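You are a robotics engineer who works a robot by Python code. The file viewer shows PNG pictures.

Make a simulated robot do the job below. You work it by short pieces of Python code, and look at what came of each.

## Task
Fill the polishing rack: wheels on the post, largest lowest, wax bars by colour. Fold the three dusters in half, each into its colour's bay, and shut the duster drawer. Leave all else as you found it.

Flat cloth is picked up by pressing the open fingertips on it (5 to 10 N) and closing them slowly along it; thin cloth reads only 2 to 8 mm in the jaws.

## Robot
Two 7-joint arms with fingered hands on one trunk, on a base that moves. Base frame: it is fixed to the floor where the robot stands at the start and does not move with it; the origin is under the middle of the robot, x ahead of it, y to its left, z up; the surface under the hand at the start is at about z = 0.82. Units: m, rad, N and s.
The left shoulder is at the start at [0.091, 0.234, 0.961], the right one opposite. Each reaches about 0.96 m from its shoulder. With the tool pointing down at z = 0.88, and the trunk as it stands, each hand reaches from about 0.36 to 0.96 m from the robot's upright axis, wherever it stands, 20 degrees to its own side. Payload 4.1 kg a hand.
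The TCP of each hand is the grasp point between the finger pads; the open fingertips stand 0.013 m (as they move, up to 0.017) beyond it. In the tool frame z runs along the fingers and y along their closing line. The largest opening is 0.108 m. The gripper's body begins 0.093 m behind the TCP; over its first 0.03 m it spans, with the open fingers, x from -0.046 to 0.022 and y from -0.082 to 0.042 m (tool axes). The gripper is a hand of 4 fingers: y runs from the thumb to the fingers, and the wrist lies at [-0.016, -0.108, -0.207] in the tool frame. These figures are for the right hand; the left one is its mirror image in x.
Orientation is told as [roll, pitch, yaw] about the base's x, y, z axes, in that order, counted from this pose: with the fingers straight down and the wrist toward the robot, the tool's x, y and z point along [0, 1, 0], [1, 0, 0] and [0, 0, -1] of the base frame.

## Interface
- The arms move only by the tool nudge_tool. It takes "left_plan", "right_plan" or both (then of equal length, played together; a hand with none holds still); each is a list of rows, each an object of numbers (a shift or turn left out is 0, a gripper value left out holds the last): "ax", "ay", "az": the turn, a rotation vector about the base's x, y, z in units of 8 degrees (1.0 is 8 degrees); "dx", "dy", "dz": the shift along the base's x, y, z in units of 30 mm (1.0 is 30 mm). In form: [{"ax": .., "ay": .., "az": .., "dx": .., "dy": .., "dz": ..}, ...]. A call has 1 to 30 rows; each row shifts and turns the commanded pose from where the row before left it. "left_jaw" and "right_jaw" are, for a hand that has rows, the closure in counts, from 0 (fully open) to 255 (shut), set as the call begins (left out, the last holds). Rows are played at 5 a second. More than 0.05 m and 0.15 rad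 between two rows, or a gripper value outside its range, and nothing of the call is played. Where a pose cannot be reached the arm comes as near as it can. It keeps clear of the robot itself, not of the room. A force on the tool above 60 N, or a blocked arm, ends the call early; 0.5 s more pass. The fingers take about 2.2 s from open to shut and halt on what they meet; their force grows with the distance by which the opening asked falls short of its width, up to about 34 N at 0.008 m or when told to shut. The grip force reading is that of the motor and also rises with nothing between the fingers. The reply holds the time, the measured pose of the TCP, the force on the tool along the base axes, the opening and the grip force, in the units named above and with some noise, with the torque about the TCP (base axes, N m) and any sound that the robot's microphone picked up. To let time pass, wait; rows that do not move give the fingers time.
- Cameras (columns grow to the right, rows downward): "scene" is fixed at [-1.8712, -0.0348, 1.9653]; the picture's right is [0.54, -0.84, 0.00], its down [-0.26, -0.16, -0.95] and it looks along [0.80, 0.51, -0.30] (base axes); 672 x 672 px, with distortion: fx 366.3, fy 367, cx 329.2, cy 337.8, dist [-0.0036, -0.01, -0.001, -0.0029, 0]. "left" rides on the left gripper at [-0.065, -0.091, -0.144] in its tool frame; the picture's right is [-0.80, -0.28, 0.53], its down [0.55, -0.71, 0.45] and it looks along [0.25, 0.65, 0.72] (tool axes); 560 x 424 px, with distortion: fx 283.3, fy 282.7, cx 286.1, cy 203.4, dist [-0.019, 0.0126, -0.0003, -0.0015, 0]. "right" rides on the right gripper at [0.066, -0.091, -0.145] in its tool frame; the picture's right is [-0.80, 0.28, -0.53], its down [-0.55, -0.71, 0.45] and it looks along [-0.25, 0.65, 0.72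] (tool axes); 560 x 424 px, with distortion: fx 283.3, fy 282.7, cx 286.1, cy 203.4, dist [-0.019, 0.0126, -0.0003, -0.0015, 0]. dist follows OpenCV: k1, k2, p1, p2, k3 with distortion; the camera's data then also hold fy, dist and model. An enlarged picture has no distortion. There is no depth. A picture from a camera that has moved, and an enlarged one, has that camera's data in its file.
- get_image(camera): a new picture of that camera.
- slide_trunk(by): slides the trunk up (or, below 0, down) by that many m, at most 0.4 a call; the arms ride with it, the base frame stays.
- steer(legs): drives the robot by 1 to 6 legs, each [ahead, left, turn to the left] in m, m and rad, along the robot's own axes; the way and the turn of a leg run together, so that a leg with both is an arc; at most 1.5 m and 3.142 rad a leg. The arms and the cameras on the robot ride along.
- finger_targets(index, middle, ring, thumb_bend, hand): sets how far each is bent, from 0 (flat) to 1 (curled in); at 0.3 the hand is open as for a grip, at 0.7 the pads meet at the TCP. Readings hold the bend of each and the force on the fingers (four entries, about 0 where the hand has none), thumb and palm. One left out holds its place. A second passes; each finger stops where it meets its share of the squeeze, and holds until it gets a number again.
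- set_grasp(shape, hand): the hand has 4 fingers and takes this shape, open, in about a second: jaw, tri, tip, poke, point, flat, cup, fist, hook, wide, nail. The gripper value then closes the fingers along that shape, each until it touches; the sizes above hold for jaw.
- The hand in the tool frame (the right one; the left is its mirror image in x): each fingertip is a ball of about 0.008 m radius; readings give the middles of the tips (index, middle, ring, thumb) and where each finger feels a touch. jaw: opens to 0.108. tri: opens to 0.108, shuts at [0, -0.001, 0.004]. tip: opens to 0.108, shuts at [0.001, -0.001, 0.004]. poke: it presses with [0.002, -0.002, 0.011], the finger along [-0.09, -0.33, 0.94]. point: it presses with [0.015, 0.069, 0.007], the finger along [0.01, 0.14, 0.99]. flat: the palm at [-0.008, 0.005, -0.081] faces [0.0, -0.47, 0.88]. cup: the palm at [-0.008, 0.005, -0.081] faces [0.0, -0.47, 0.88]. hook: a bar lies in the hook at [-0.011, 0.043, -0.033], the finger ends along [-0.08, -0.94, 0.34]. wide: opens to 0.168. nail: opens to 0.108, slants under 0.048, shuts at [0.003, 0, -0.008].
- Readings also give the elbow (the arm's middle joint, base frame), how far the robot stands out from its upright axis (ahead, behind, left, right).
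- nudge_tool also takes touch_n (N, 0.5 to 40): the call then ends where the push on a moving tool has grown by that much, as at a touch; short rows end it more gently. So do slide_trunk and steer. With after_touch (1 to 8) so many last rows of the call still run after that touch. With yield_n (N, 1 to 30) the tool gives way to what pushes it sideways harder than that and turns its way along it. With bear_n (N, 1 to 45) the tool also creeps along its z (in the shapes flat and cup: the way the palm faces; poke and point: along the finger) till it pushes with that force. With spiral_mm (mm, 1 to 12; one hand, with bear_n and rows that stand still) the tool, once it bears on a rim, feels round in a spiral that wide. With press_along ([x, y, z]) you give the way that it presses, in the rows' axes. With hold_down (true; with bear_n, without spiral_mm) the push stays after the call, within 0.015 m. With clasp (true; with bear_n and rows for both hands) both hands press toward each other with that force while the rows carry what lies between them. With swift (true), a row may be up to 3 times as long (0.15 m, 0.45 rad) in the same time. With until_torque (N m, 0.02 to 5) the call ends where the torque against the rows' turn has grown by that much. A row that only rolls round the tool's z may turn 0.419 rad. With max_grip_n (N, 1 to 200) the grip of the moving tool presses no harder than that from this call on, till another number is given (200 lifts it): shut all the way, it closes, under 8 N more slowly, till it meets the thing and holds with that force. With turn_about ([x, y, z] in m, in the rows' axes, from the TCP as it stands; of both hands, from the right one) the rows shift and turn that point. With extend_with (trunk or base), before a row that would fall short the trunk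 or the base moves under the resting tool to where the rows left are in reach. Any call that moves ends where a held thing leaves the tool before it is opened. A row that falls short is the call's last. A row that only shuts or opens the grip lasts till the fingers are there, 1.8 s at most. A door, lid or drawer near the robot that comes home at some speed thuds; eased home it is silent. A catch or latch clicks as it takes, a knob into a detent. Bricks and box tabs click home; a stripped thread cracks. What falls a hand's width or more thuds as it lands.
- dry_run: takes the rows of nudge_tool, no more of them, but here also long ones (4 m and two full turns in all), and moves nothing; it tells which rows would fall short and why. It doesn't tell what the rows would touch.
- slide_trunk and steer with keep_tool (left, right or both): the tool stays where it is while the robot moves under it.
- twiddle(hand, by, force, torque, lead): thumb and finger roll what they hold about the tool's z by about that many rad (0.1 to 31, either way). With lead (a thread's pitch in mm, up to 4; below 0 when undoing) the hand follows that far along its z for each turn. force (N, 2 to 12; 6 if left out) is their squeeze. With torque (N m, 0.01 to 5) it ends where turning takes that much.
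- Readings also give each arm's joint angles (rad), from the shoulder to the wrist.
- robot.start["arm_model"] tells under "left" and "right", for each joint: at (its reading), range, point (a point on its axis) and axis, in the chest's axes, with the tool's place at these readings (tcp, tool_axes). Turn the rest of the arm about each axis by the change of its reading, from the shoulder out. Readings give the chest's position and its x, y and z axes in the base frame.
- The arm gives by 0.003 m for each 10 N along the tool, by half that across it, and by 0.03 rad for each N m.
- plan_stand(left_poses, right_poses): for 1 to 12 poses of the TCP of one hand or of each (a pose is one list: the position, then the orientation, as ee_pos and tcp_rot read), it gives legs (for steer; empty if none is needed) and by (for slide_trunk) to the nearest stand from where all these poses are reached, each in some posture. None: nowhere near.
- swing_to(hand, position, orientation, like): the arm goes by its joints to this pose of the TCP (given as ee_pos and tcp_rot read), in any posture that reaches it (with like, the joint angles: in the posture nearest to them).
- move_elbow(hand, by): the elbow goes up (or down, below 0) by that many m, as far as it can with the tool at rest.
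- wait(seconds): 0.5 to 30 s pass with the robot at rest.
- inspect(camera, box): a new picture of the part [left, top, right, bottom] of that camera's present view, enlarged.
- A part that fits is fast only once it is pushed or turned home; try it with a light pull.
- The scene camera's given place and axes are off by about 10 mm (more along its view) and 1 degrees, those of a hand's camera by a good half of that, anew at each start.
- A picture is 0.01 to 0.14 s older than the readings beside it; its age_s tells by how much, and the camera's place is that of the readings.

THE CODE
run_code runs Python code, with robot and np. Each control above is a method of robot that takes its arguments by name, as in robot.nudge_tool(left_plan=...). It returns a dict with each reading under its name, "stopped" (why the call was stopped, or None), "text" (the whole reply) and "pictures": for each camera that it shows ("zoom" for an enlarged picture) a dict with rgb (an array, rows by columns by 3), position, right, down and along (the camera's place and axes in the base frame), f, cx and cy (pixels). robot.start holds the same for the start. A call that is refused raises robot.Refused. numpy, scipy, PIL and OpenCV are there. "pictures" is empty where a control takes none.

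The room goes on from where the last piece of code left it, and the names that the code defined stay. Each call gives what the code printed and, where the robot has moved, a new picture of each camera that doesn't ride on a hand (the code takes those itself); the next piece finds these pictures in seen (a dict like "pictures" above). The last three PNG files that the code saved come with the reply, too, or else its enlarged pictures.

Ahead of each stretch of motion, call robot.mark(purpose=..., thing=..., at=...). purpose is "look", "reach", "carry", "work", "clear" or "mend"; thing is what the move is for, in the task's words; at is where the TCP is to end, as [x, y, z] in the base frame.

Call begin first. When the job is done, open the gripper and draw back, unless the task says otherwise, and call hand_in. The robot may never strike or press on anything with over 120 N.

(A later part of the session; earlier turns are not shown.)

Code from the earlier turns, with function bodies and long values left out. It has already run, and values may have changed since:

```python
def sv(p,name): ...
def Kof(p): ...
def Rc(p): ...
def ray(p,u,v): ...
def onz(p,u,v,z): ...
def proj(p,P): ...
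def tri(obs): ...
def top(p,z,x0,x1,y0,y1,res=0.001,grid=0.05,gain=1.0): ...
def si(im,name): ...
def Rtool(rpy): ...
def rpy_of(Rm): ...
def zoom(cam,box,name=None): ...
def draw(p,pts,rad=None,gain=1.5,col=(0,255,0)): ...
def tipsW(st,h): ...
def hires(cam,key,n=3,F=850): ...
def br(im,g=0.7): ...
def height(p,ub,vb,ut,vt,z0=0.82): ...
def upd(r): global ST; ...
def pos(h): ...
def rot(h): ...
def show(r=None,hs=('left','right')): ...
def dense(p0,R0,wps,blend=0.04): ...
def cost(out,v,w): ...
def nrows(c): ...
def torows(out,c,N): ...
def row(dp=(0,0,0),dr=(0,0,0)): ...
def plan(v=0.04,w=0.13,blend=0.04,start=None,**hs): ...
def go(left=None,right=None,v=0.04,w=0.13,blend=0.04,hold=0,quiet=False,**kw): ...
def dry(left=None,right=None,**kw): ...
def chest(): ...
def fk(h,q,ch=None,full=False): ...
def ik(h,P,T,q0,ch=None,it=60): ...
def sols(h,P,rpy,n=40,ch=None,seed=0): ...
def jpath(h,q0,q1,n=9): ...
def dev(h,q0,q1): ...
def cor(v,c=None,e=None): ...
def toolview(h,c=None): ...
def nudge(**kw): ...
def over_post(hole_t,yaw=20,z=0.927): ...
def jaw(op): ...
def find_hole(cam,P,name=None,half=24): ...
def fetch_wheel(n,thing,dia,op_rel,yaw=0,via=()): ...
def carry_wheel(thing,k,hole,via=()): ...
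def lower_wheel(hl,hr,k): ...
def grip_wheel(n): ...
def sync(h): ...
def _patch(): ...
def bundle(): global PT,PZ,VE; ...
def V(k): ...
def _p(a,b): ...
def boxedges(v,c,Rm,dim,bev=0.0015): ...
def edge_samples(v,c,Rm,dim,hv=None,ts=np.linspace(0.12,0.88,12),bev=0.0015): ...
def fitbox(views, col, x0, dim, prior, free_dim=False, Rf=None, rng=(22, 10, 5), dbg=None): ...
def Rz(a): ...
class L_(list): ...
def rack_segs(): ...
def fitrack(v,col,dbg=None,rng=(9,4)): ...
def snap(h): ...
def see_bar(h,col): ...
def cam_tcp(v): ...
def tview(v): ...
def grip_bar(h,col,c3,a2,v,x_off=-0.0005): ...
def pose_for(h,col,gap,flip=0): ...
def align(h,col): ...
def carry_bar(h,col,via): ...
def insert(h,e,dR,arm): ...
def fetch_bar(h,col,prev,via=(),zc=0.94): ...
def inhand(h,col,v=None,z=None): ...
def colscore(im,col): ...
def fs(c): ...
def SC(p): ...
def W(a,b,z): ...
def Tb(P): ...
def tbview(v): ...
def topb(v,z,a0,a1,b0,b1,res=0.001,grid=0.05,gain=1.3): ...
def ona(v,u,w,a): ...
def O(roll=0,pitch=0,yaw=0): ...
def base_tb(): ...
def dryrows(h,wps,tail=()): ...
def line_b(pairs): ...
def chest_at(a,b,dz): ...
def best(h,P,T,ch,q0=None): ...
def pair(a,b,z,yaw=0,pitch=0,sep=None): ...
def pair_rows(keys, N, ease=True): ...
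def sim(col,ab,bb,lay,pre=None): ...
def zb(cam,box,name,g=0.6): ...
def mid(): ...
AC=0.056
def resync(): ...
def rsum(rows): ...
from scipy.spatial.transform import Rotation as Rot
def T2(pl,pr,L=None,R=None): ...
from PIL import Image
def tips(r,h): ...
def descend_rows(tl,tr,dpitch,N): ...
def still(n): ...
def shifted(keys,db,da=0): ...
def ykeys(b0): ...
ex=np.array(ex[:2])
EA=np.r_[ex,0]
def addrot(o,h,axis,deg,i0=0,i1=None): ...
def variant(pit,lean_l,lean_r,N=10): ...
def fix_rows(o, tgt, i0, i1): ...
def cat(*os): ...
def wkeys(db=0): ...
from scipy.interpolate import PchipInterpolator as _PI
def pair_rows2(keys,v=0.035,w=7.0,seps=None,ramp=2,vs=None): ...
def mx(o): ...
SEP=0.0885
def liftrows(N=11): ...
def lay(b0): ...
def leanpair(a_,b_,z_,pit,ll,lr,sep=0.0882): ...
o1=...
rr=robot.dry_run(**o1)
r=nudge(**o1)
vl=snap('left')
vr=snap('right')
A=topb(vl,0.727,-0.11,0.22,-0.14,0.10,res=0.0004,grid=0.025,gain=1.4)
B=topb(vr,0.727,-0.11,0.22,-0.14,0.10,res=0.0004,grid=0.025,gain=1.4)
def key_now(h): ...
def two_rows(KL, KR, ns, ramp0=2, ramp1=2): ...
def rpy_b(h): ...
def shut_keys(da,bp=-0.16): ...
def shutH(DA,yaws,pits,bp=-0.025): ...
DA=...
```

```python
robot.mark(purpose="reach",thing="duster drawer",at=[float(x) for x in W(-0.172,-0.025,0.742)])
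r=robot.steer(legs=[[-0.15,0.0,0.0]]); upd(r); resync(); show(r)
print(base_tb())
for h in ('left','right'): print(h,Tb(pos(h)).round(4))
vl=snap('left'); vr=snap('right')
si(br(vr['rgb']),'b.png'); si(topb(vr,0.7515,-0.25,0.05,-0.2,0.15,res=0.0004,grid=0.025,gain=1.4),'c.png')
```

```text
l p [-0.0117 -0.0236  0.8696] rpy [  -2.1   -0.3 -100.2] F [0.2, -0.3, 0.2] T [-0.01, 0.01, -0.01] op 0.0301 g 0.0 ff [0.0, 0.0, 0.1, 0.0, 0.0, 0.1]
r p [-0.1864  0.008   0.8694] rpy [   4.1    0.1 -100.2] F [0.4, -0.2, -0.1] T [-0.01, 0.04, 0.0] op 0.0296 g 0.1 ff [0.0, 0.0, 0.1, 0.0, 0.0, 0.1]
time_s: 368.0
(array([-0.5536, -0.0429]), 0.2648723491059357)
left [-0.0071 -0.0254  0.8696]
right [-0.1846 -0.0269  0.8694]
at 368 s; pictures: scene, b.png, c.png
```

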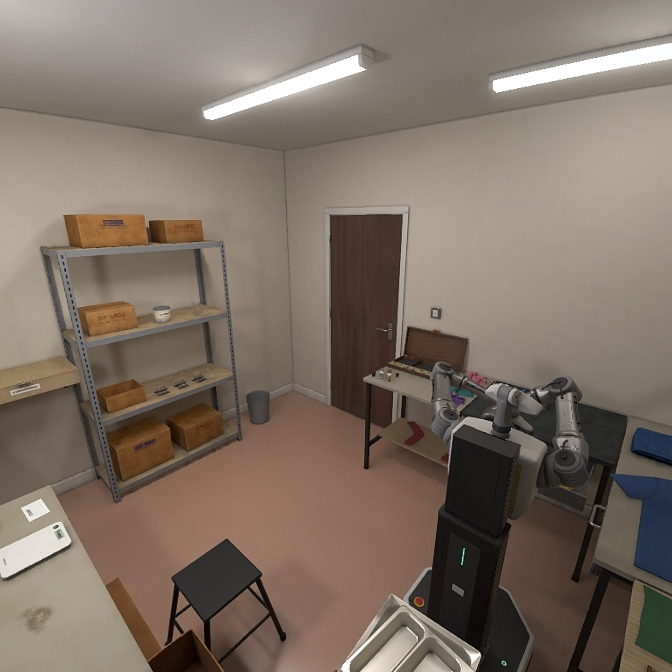

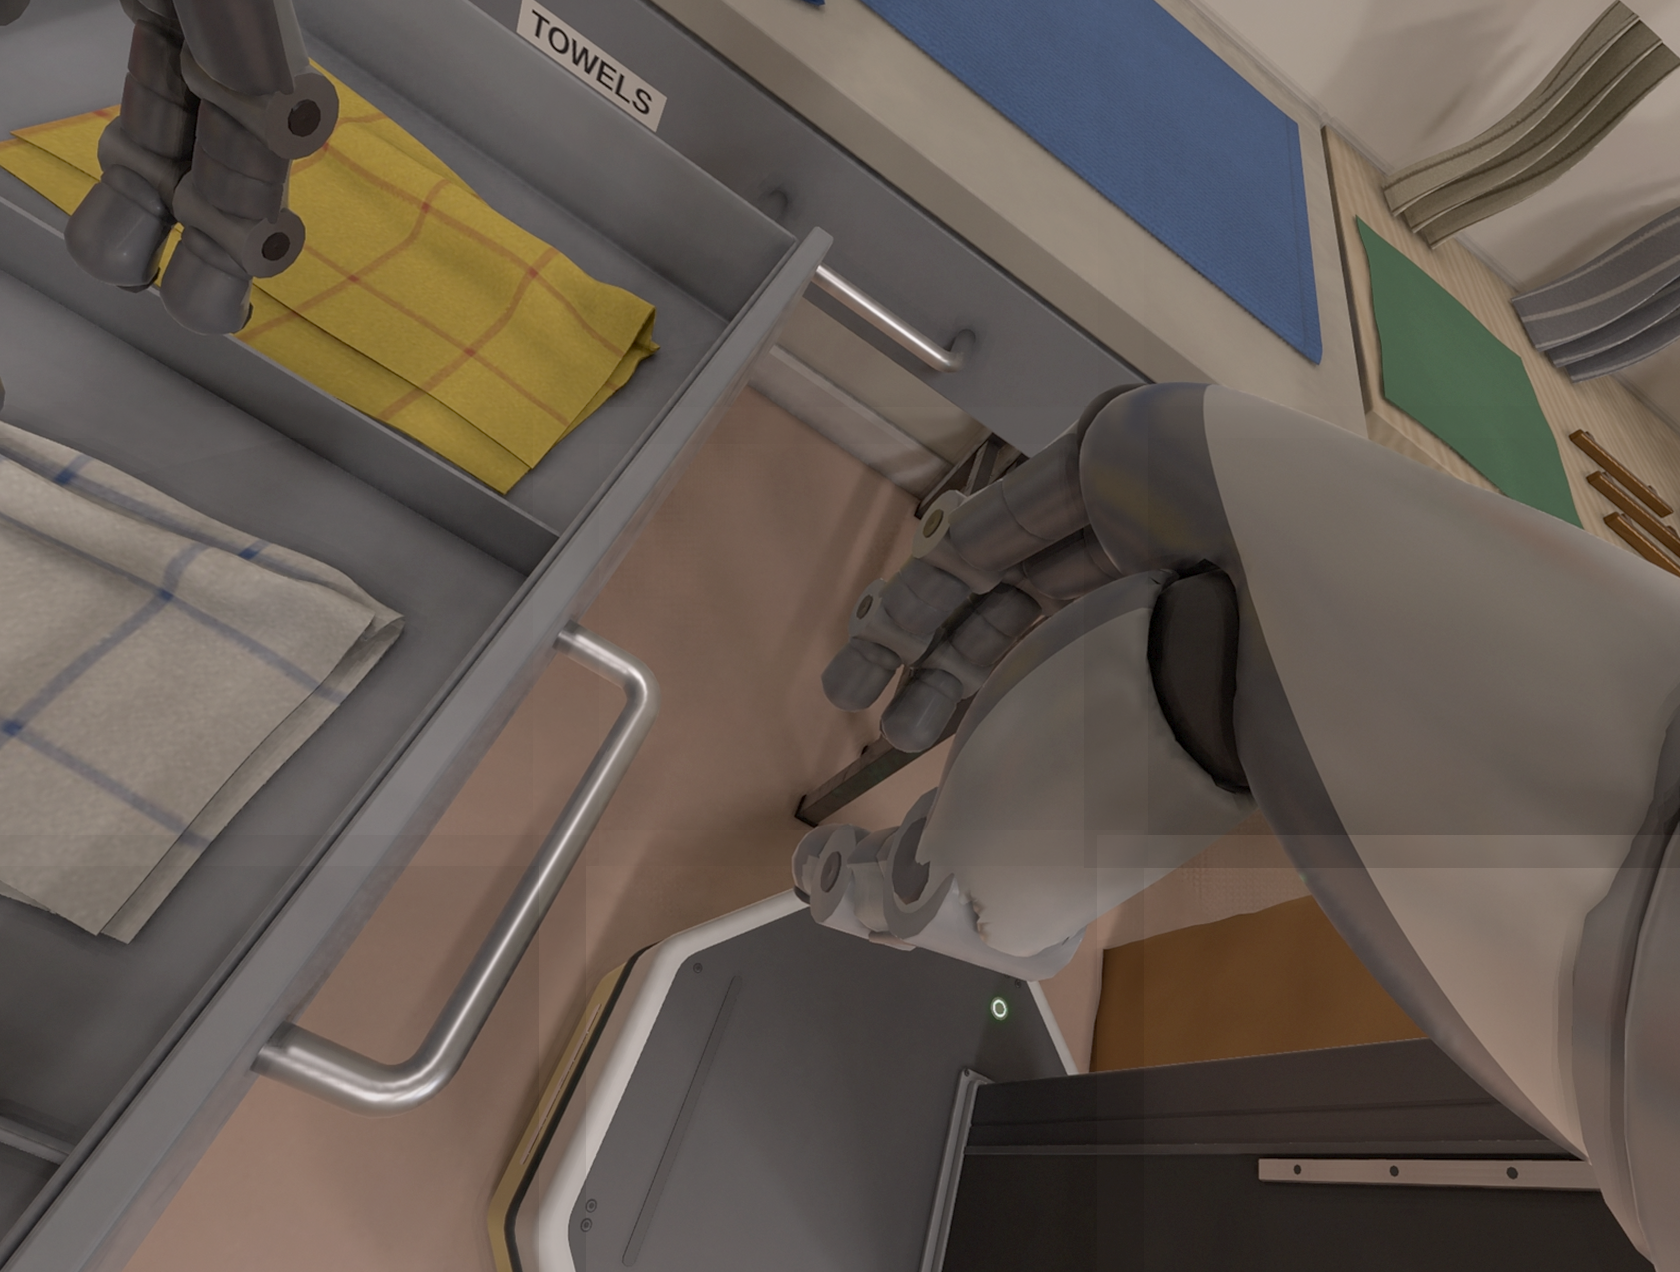

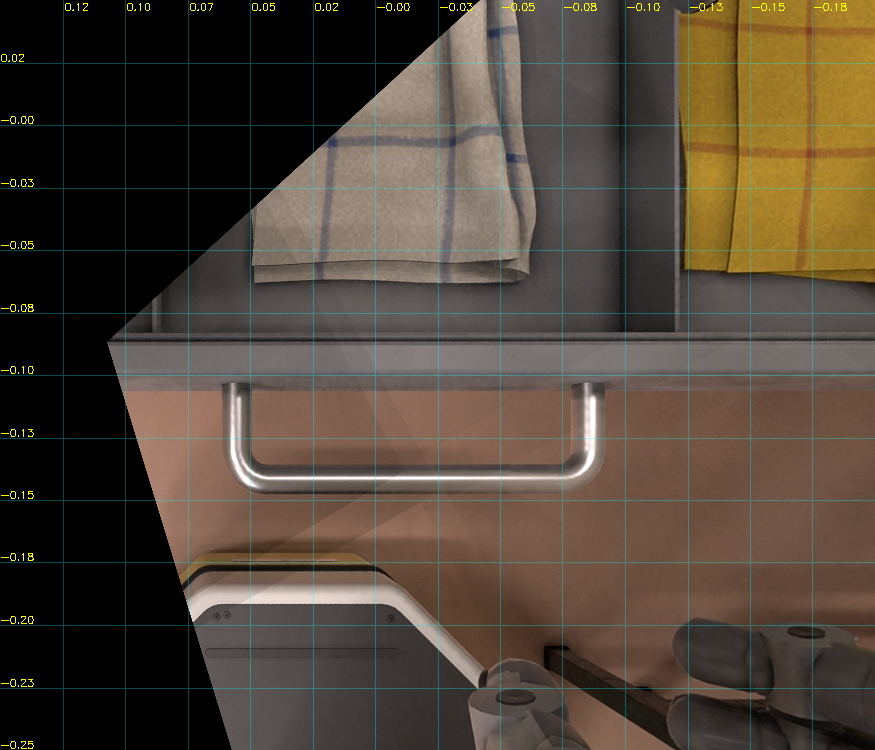

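```python
L0=tuple(Tb(pos('left')))+tuple(rpy_b('left')); R0=tuple(Tb(pos('right')))+tuple(rpy_b('right'))
Lr=(-0.03,0.27,0.93,0,0,-30)
KL=[L0,(-0.012,0.08,0.90,0,0,-68),(-0.024,0.18,0.92,0,0,-47),(-0.029,0.25,0.93,0,0,-33),Lr,Lr]
KR=[R0,(-0.185,-0.022,0.79,1.5,0,-90),(-0.181,-0.02,0.745,0,0,-90),(-0.16,-0.02,0.742,0,0,-90),(-0.08,-0.02,0.742,0,0,-90),(0.122,-0.02,0.742,0,0,-90)]
o=two_rows(KL,KR,[4,3,3,5,10],ramp0=1,ramp1=3)
print(mx(o),[round(float(np.linalg.norm([q.get(k_,0) for k_ in ('dx','dy','dz')]))*30) for q in o['right_plan']])
rr=robot.dry_run(**o); print(rr['text'].split('left fingertips')[0][:300])
if 'every row' in rr['text']:
    robot.mark(purpose="work",thing="duster drawer",at=[float(x) for x in W(0.15,-0.02,0.742)])
    r=nudge(**o); show(r); print([l for l in r['text'].split('\n') if 'sound' in l.lower() or 'heard' in l.lower()])
    for h in ('left','right'): print(h,Tb(pos(h)).round(4))
    vr=snap('right'); si(br(vr['rgb']),'b.png'); si(topb(vr,0.7515,0.05,0.30,-0.2,0.15,res=0.0004,grid=0.025,gain=1.4),'c.png')
```

```text
(27, np.float64(0.0361), np.float64(7.4)) [11, 21, 20, 18, 18, 19, 14, 5, 6, 9, 10, 13, 16, 18, 18, 18, 18, 19, 19, 20, 20, 21, 21, 22, 17, 11, 6]
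every row is in reach

l p [0.0203 0.2705 0.9301] rpy [  0.    0.2 -40.7] F [0.2, -0.5, 0.0] T [0.02, -0.01, 0.02] op 0.0301 g 0.0 ff [0.0, 0.0, 0.0, 0.0, 0.0, 0.0]
r p [ 0.1161 -0.0415  0.7438] rpy [  -0.1   -0.1 -100.9] F [-2.4, -0.5, -0.5] T [-0.04, -0.03, -0.1] op 0.029 g 0.0 ff [2.4, 0.1, 0.1, 0.0, 0.0, 0.1]
time_s: 373.9 | left joints allow a turn about the tool's z of: [3.665, -0.524] | right joints allow a turn about the tool's z of: [0.175, -2.094]
[]
left [-0.0305  0.2695  0.9301]
right [ 0.1218 -0.0191  0.7438]
at 374 s; pictures: scene, b.png, c.png
```

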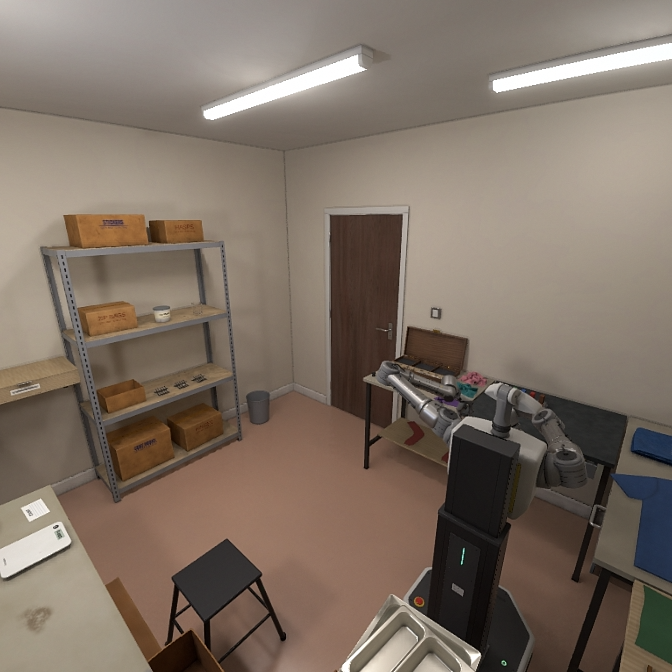

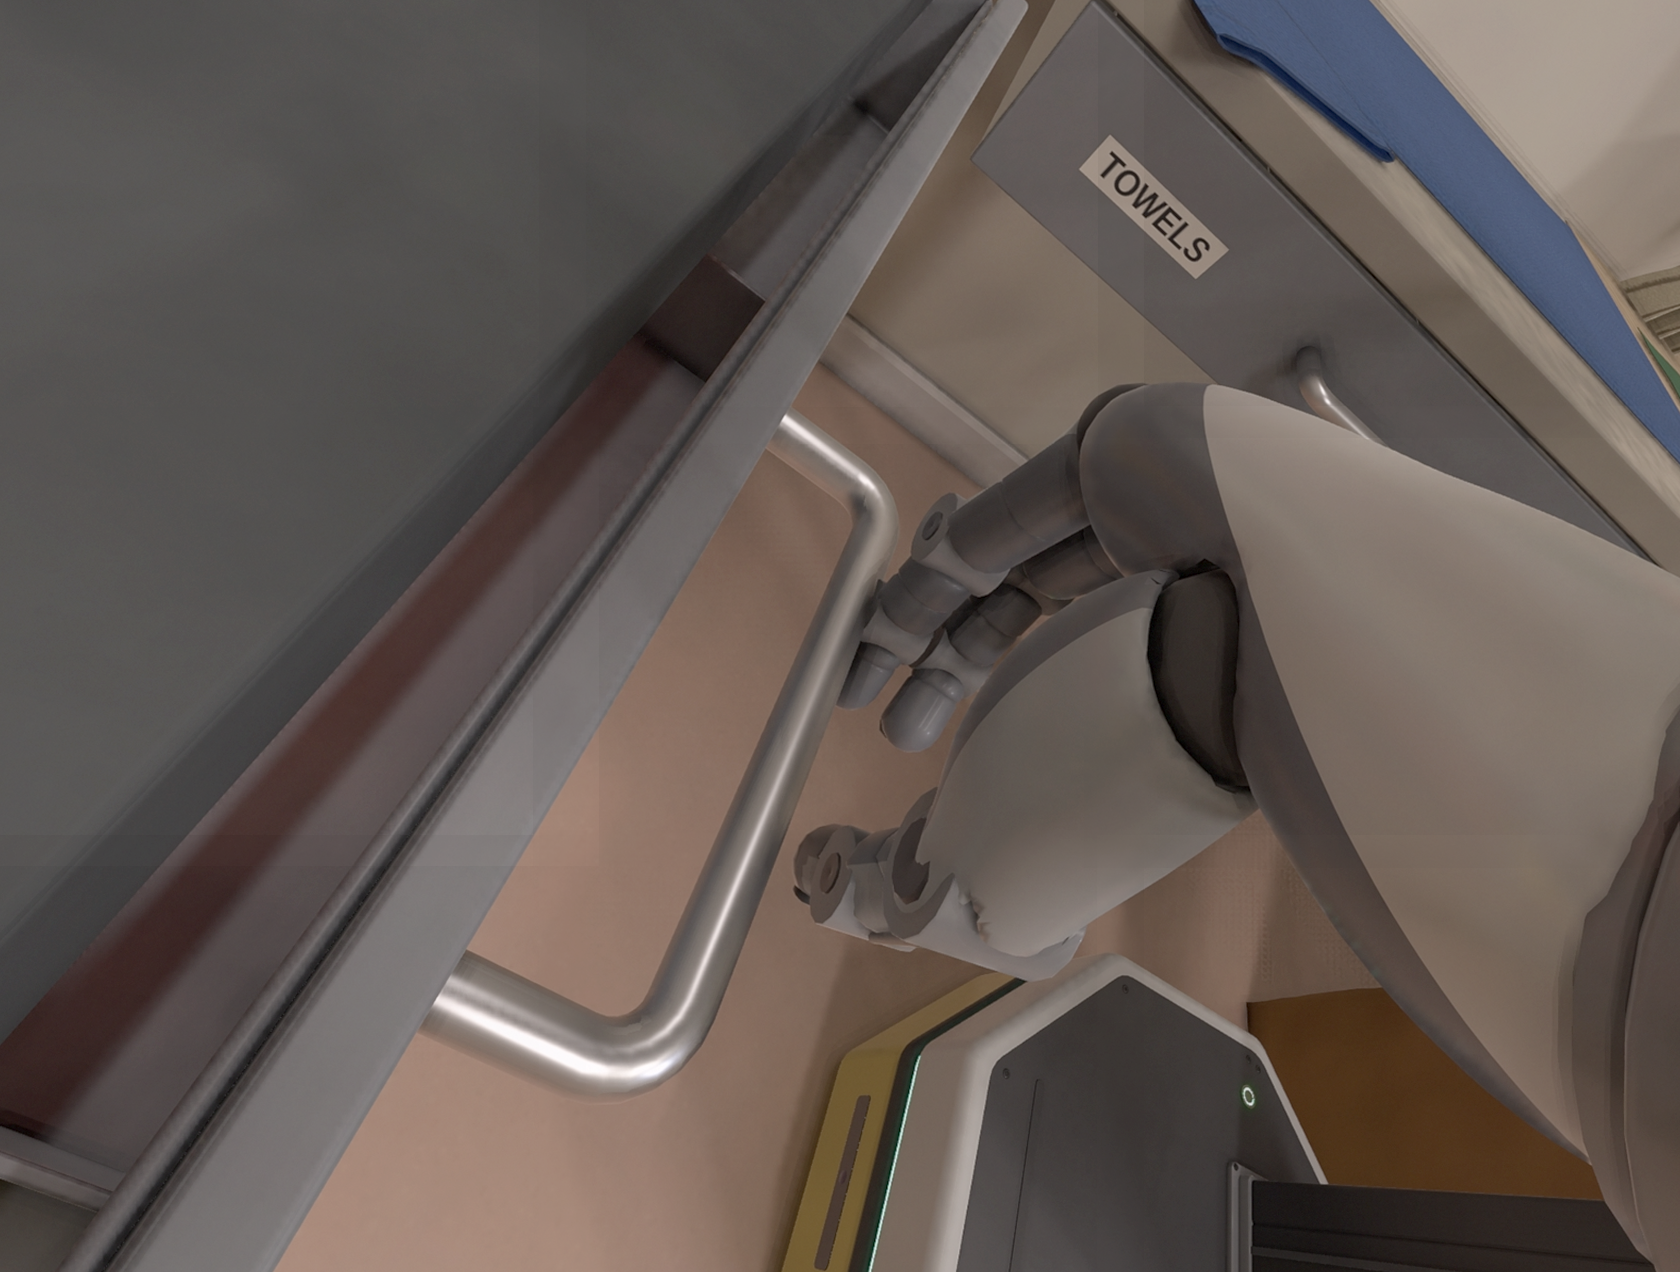

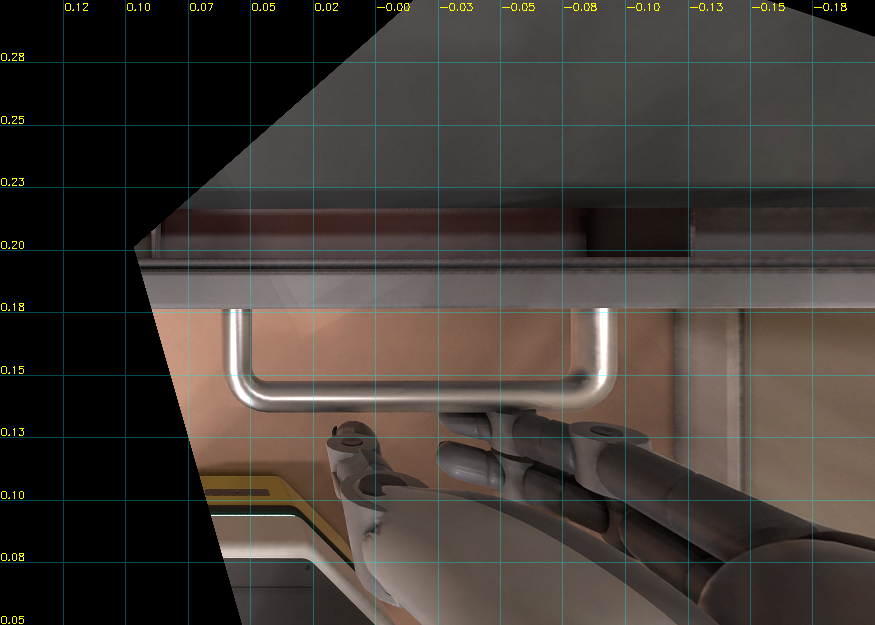

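```python
r=nudge(right_plan=[row(EA*0.004) for _ in range(10)],touch_n=7); show(r); print(r['stopped'])
print(r['text'][:400])
print(Tb(pos('right')).round(4))
vr=snap('right'); si(br(vr['rgb']),'b.png'); si(topb(vr,0.7515,0.05,0.30,-0.2,0.15,res=0.0004,grid=0.025,gain=1.4),'c.png')
```

```text
STOPPED stopped in row 10 (right hand): the force on the tool changed by as much as was asked; the commanded pose now lies on the row's line, as far along as the tool got
l p [0.0196 0.2719 0.9292] rpy [  0.1   0.2 -40.8] F [0.4, 0.7, 0.0] T [-0.01, -0.01, 0.0] op 0.0301 g 0.1 ff [0.0, 0.0, 0.0, 0.0, 0.1, 0.0]
r p [ 0.1449 -0.0471  0.7425] rpy [   0.    -0.1 -101.2] F [-8.8, 1.5, 1.3] T [-0.09, -0.14, -0.29] op 0.03 g 0.0 ff [9.4, 0.0, 0.0, 0.0, 0.0, 0.0]
time_s: 376.5 | right hand out of reach, approached as far as the arm can: row 9 (row 9: joint 4 at its end (1 is at the shoulder); short by 0.005 m and 0.0 rad) | right joints allow a turn about the tool's z of: [0.0, -2.094] | heard: thud | stopped in row 10 (right hand): the force on the tool changed by as much as was asked; the commanded pose now lies on the row's line, as far along as the tool got
stopped in row 10 (right hand): the force on the tool changed by as much as was asked; the commanded pose now lies on the row's line, as far along as the tool got
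time_s: 376.5
left_ee_pos: [0.0199, 0.2723, 0.9298]
left_tcp_rot: [0.002, 0.004, -0.711]
left_ft_force: [0.4, 0.7, 0.0]
left_wrist_torque: [-0.01, -0.01, 0.0]
left_opening: 0.0301
left_grasp_force: 0.1
left_shape: tri
left_bend: [0.59, 0.59, 0.95, 0.59]
left_finger forces: [0.0, 0.0, 0.0, 0.0, 0.1, 0.0]
left_fingertips: [[-0.0089, 0.0221, 0.0038], [0.0079, 0.0219, 0.0045], [0.0277, -0.0084, -0.059
[ 0.1511 -0.0192  0.7425]
at 377 s; pictures: scene, b.png, c.png
```

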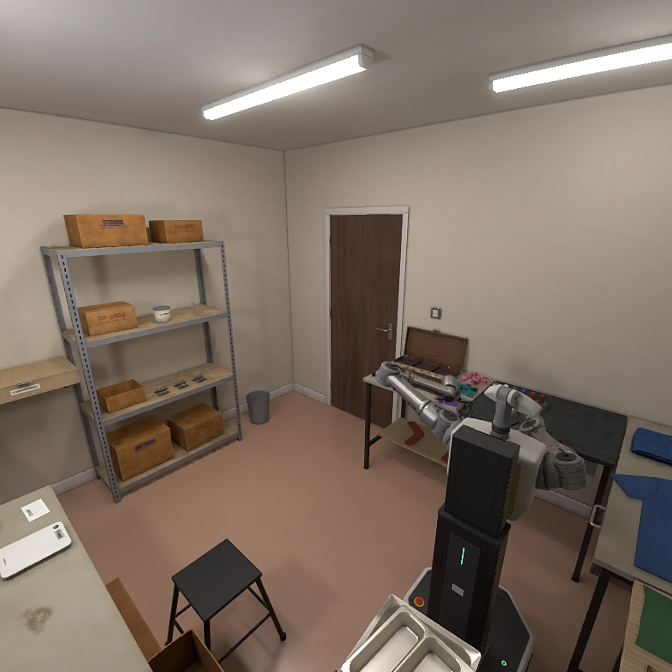

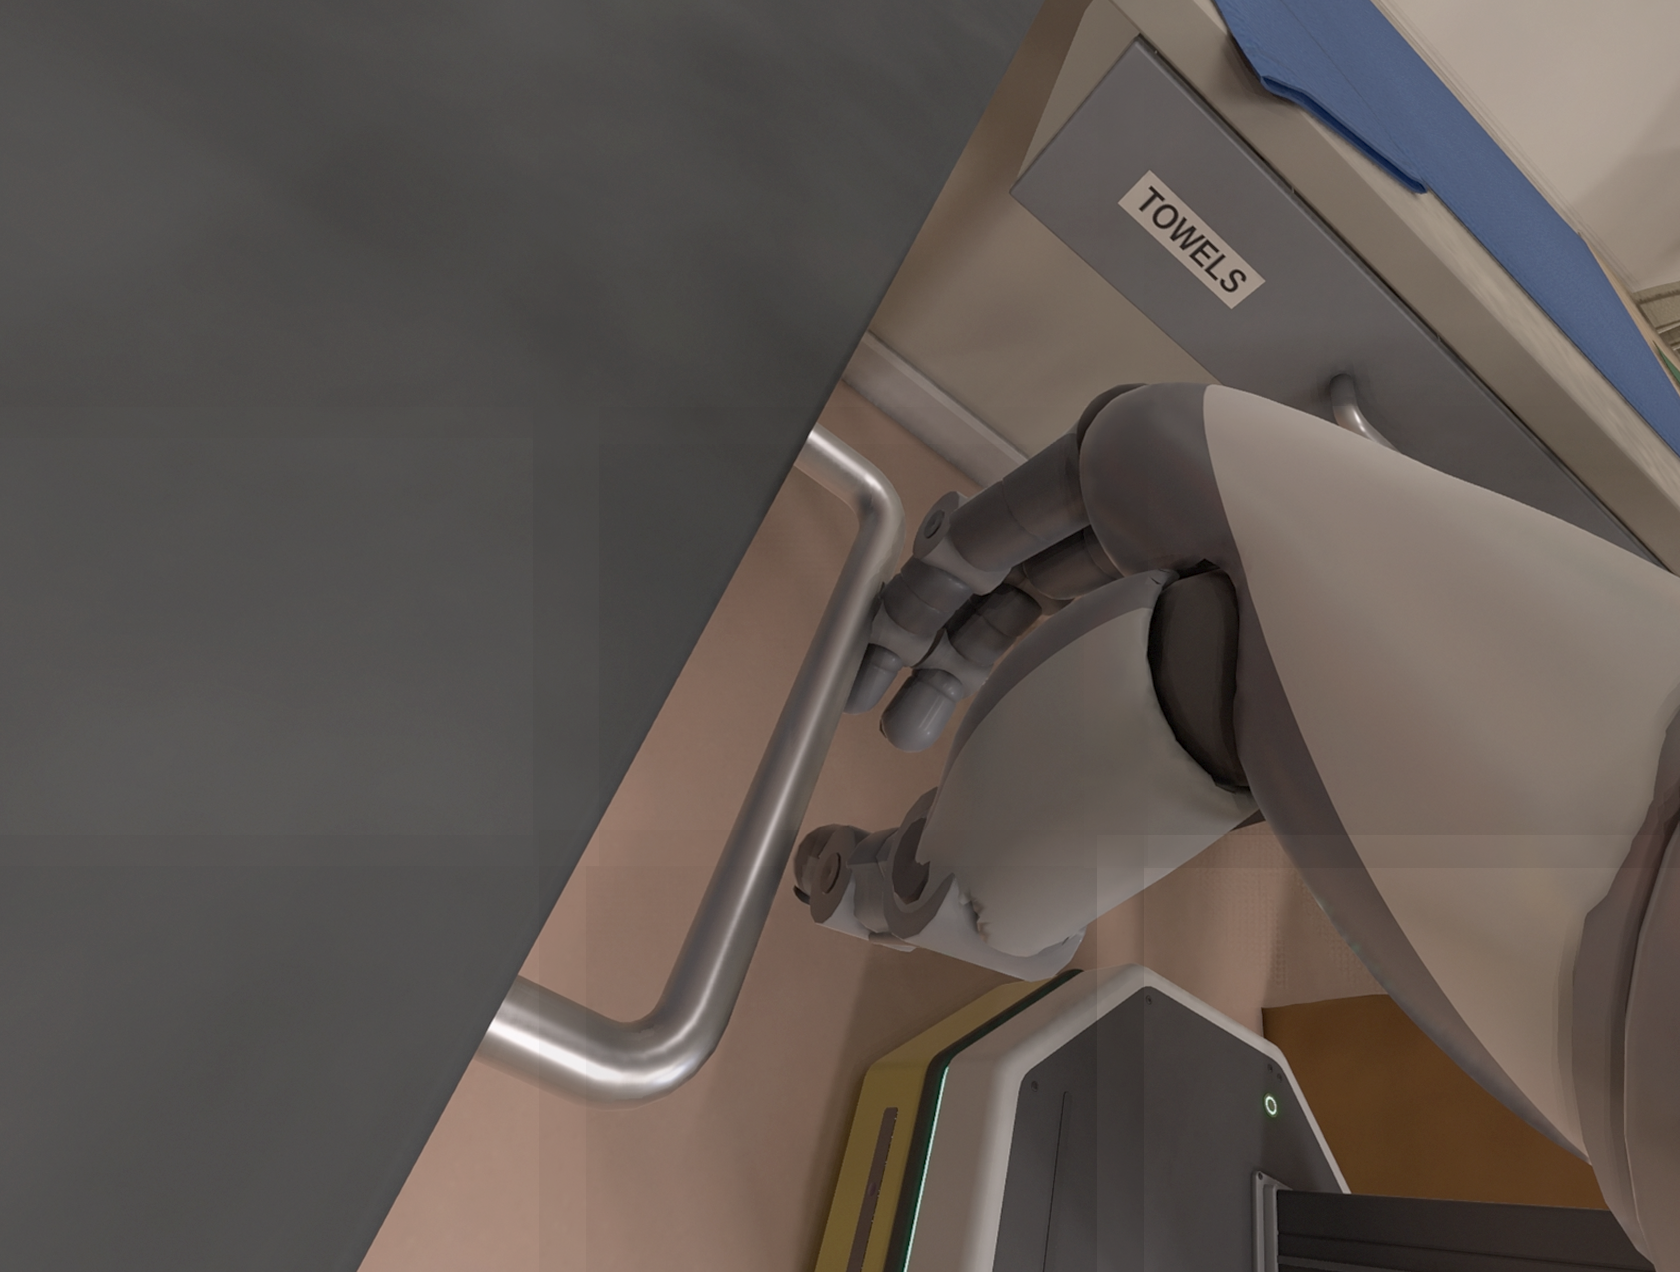

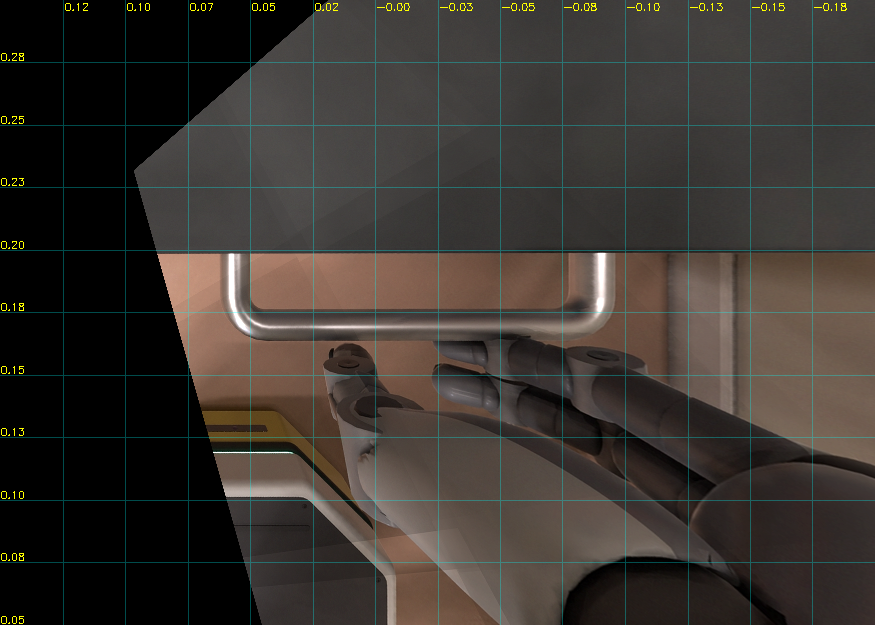

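```python
resync()
R0=tuple(Tb(pos('right')))+tuple(rpy_b('right')); L0=tuple(Tb(pos('left')))+tuple(rpy_b('left'))
KR=[R0,(0.105,-0.03,0.755,0,0,-86),(0.03,-0.09,0.83,0,0,-58),(-0.02,-0.15,0.90,0,0,-30)]
o=two_rows([L0]*4,KR,[2,4,4],ramp0=1,ramp1=2)
rr=robot.dry_run(**o); print(mx(o),rr['text'].split('left fingertips')[0][:300])
if 'every row' in rr['text']:
    robot.mark(purpose="clear",thing="duster drawer",at=[float(x) for x in W(-0.02,-0.15,0.90)])
    r=nudge(left_jaw=0,right_jaw=0,**o); show(r)
    vl=snap('left'); vr=snap('right')
    si(br(vr['rgb']),'b.png'); si(br(vl['rgb']),'a.png'); zb('scene',[455,365,635,545],'c.png')
```

```text
(12, np.float64(0.0315), np.float64(7.82)) every row is in reach

l p [0.0199 0.2712 0.9292] rpy [  0.1   0.3 -40.8] F [-0.4, -0.1, -0.4] T [0.01, 0.04, 0.0] op 0.1046 g 0.1 ff [0.0, 0.0, 0.1, 0.0, 0.0, 0.0]
r p [-0.0471 -0.1477  0.9023] rpy [  0.2   0.2 -39.9] F [0.8, 1.0, 0.5] T [-0.01, 0.01, -0.02] op 0.1046 g 0.1 ff [0.0, 0.0, 0.1, 0.0, 0.0, 0.0]
time_s: 379.3 | left joints allow a turn about the tool's z of: [3.665, -0.524] | right joints allow a turn about the tool's z of: [4.712, -1.222]
at 379 s; pictures: scene, b.png, a.png, c.png
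```

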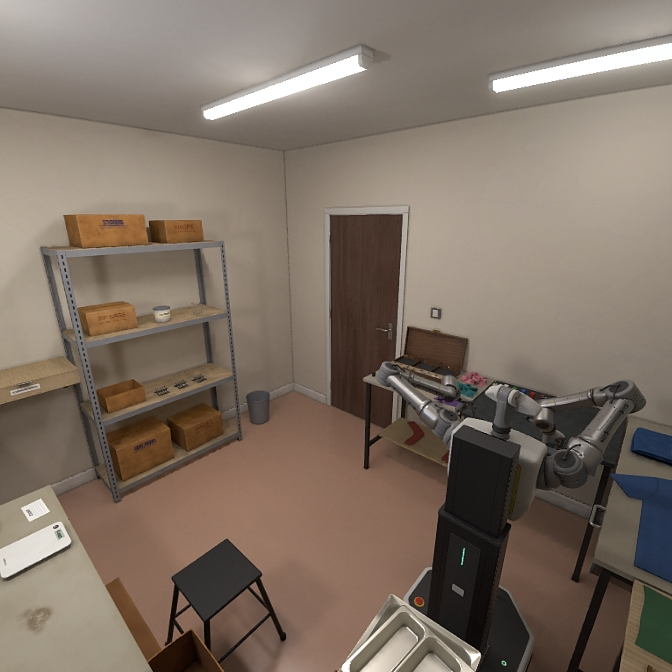

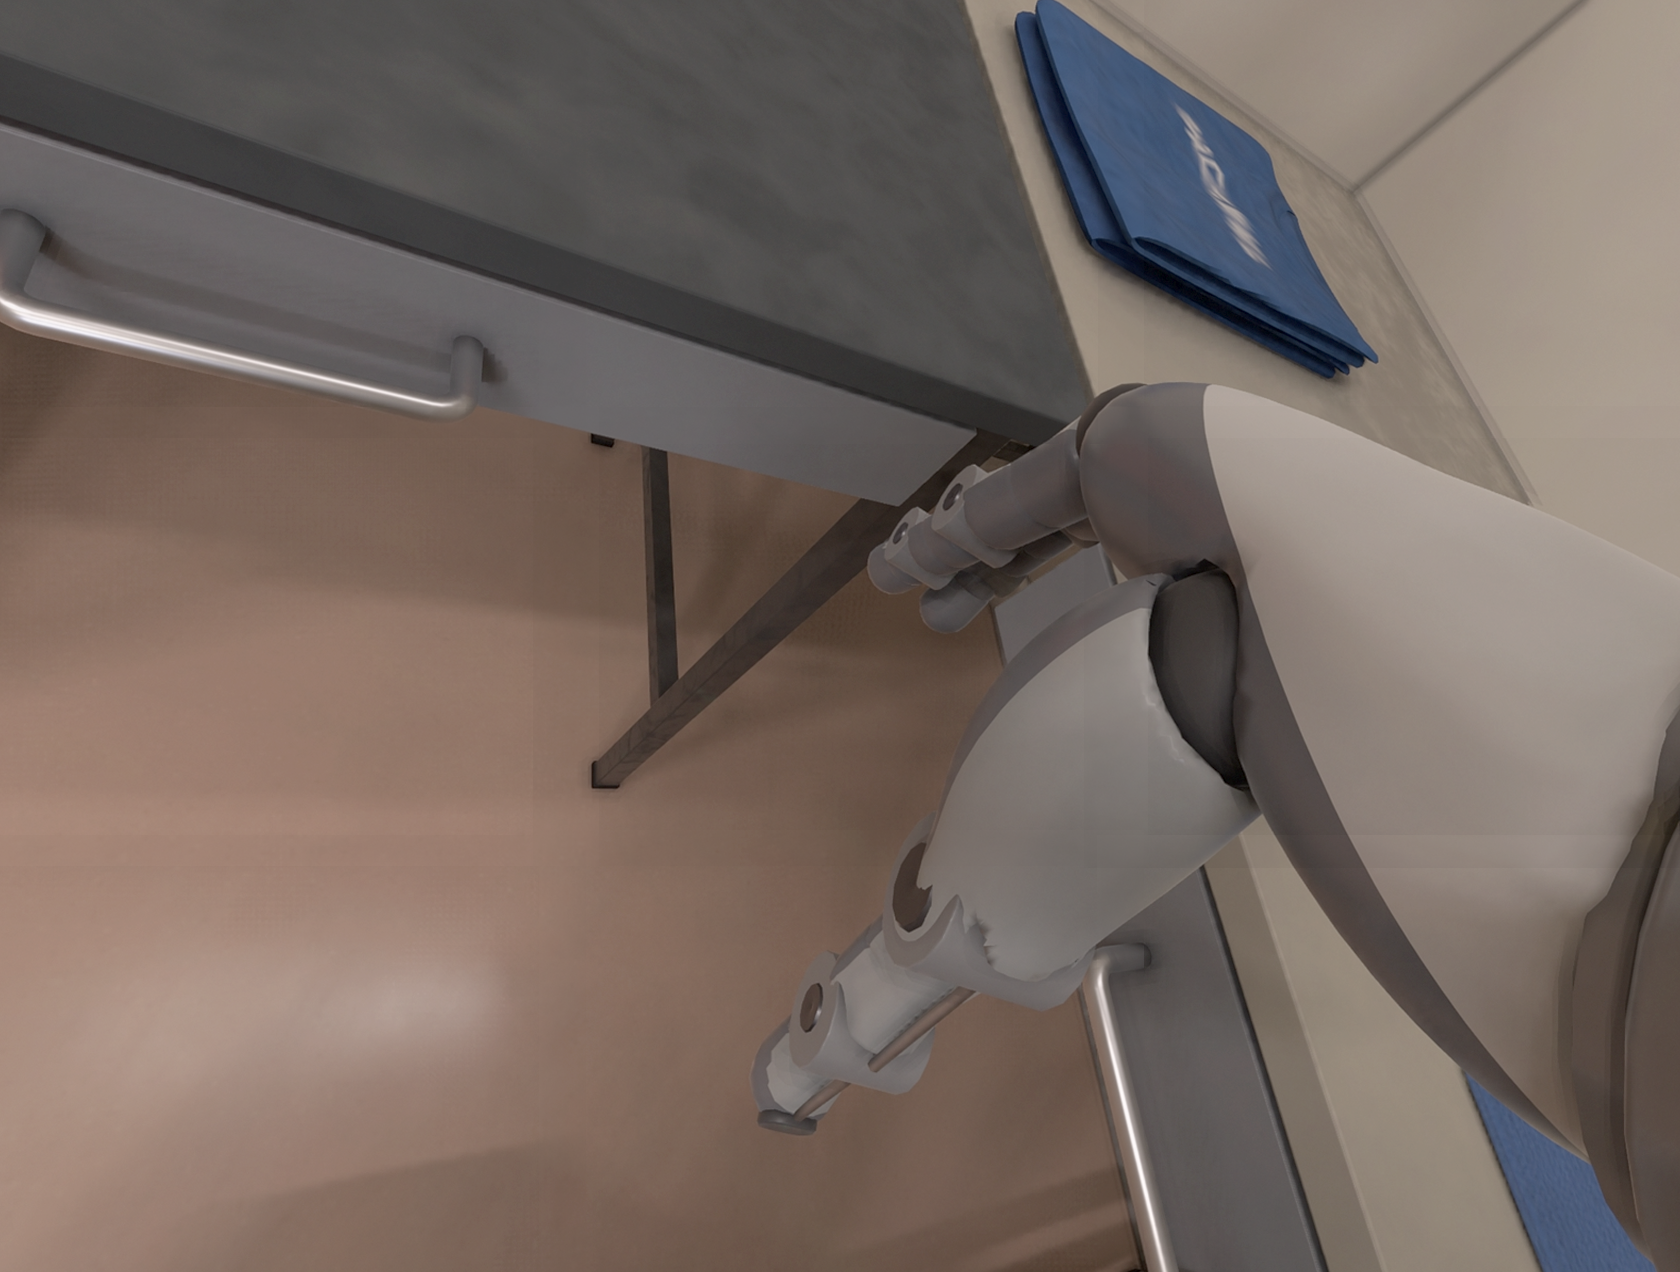

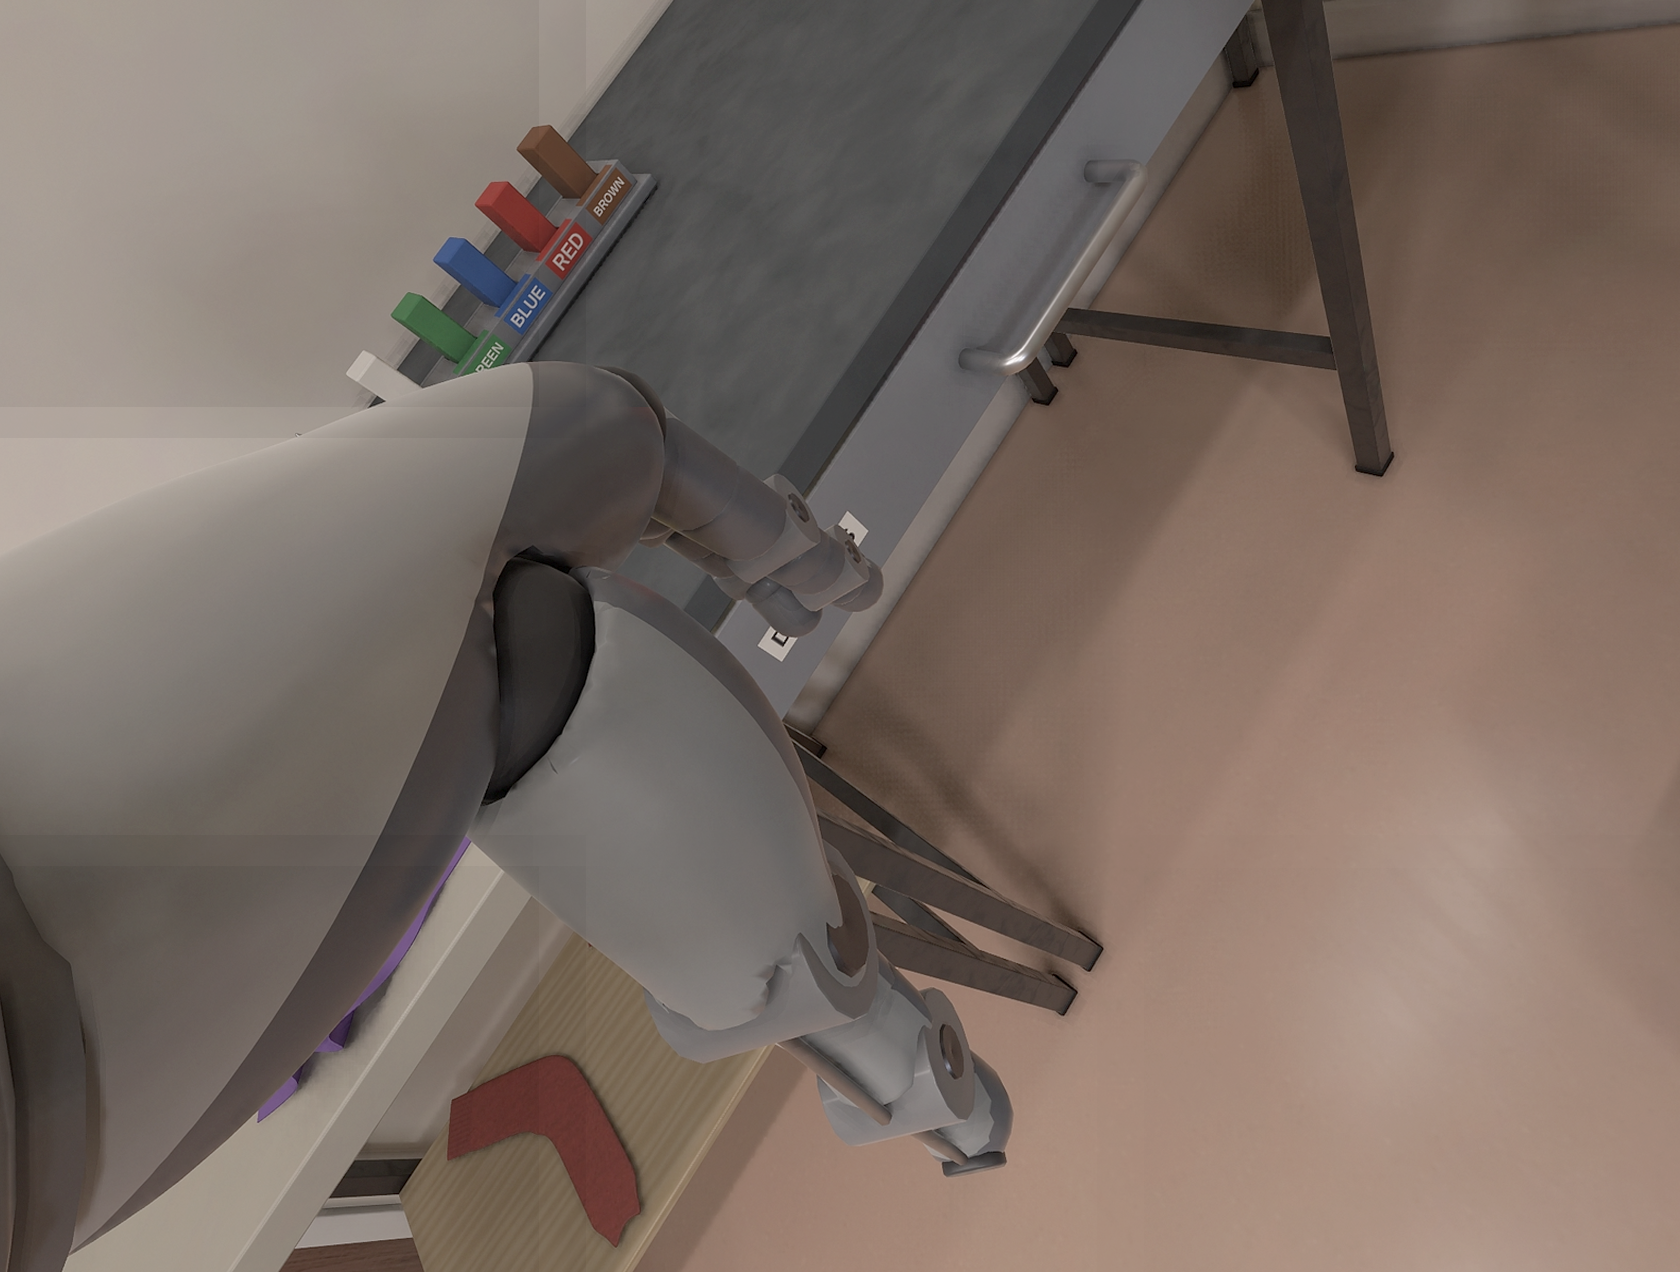

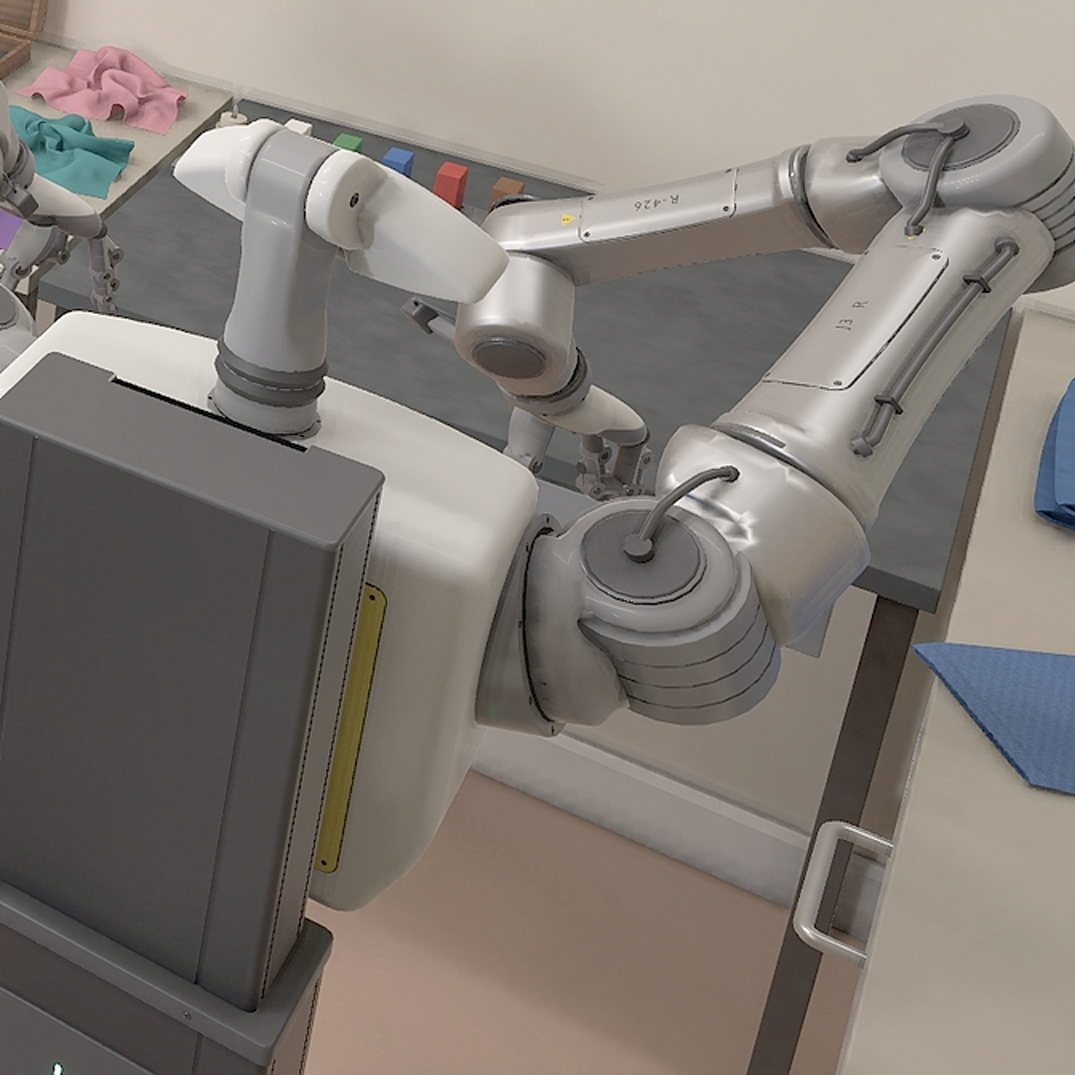

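```python
for nm,pl,pr in [('post root R',(1094,171),(468,350)),('post root L',(970,357),(22,228))]:
    o=T2(pl,pr); print(nm,Tb(o[0]).round(4),o[1])
print('bar',Tb(onz(vr,240,363,0.7515)).round(4),Tb(onz(vl,1075,275,0.7515)).round(4))
now=robot.get_image(camera='scene')['pictures']['scene']['rgb']; first=robot.start['pictures']['scene']['rgb']
im=Image.fromarray(np.hstack([first[300:672,280:672],now[300:672,280:672]])).resize((1568,744),Image.LANCZOS); im.save('a.png')
zb('scene',[478,372,538,412],'b.png')
```

```text
post root R [ 0.2071 -0.0852  0.7545] [0.0001, 0.0001]
post root L [0.2062 0.0538 0.7557] [0.0002, 0.0002]
bar [ 0.1743 -0.0109  0.7515] [ 0.1761 -0.0124  0.7515]
at 379 s; pictures: a.png, b.png
```

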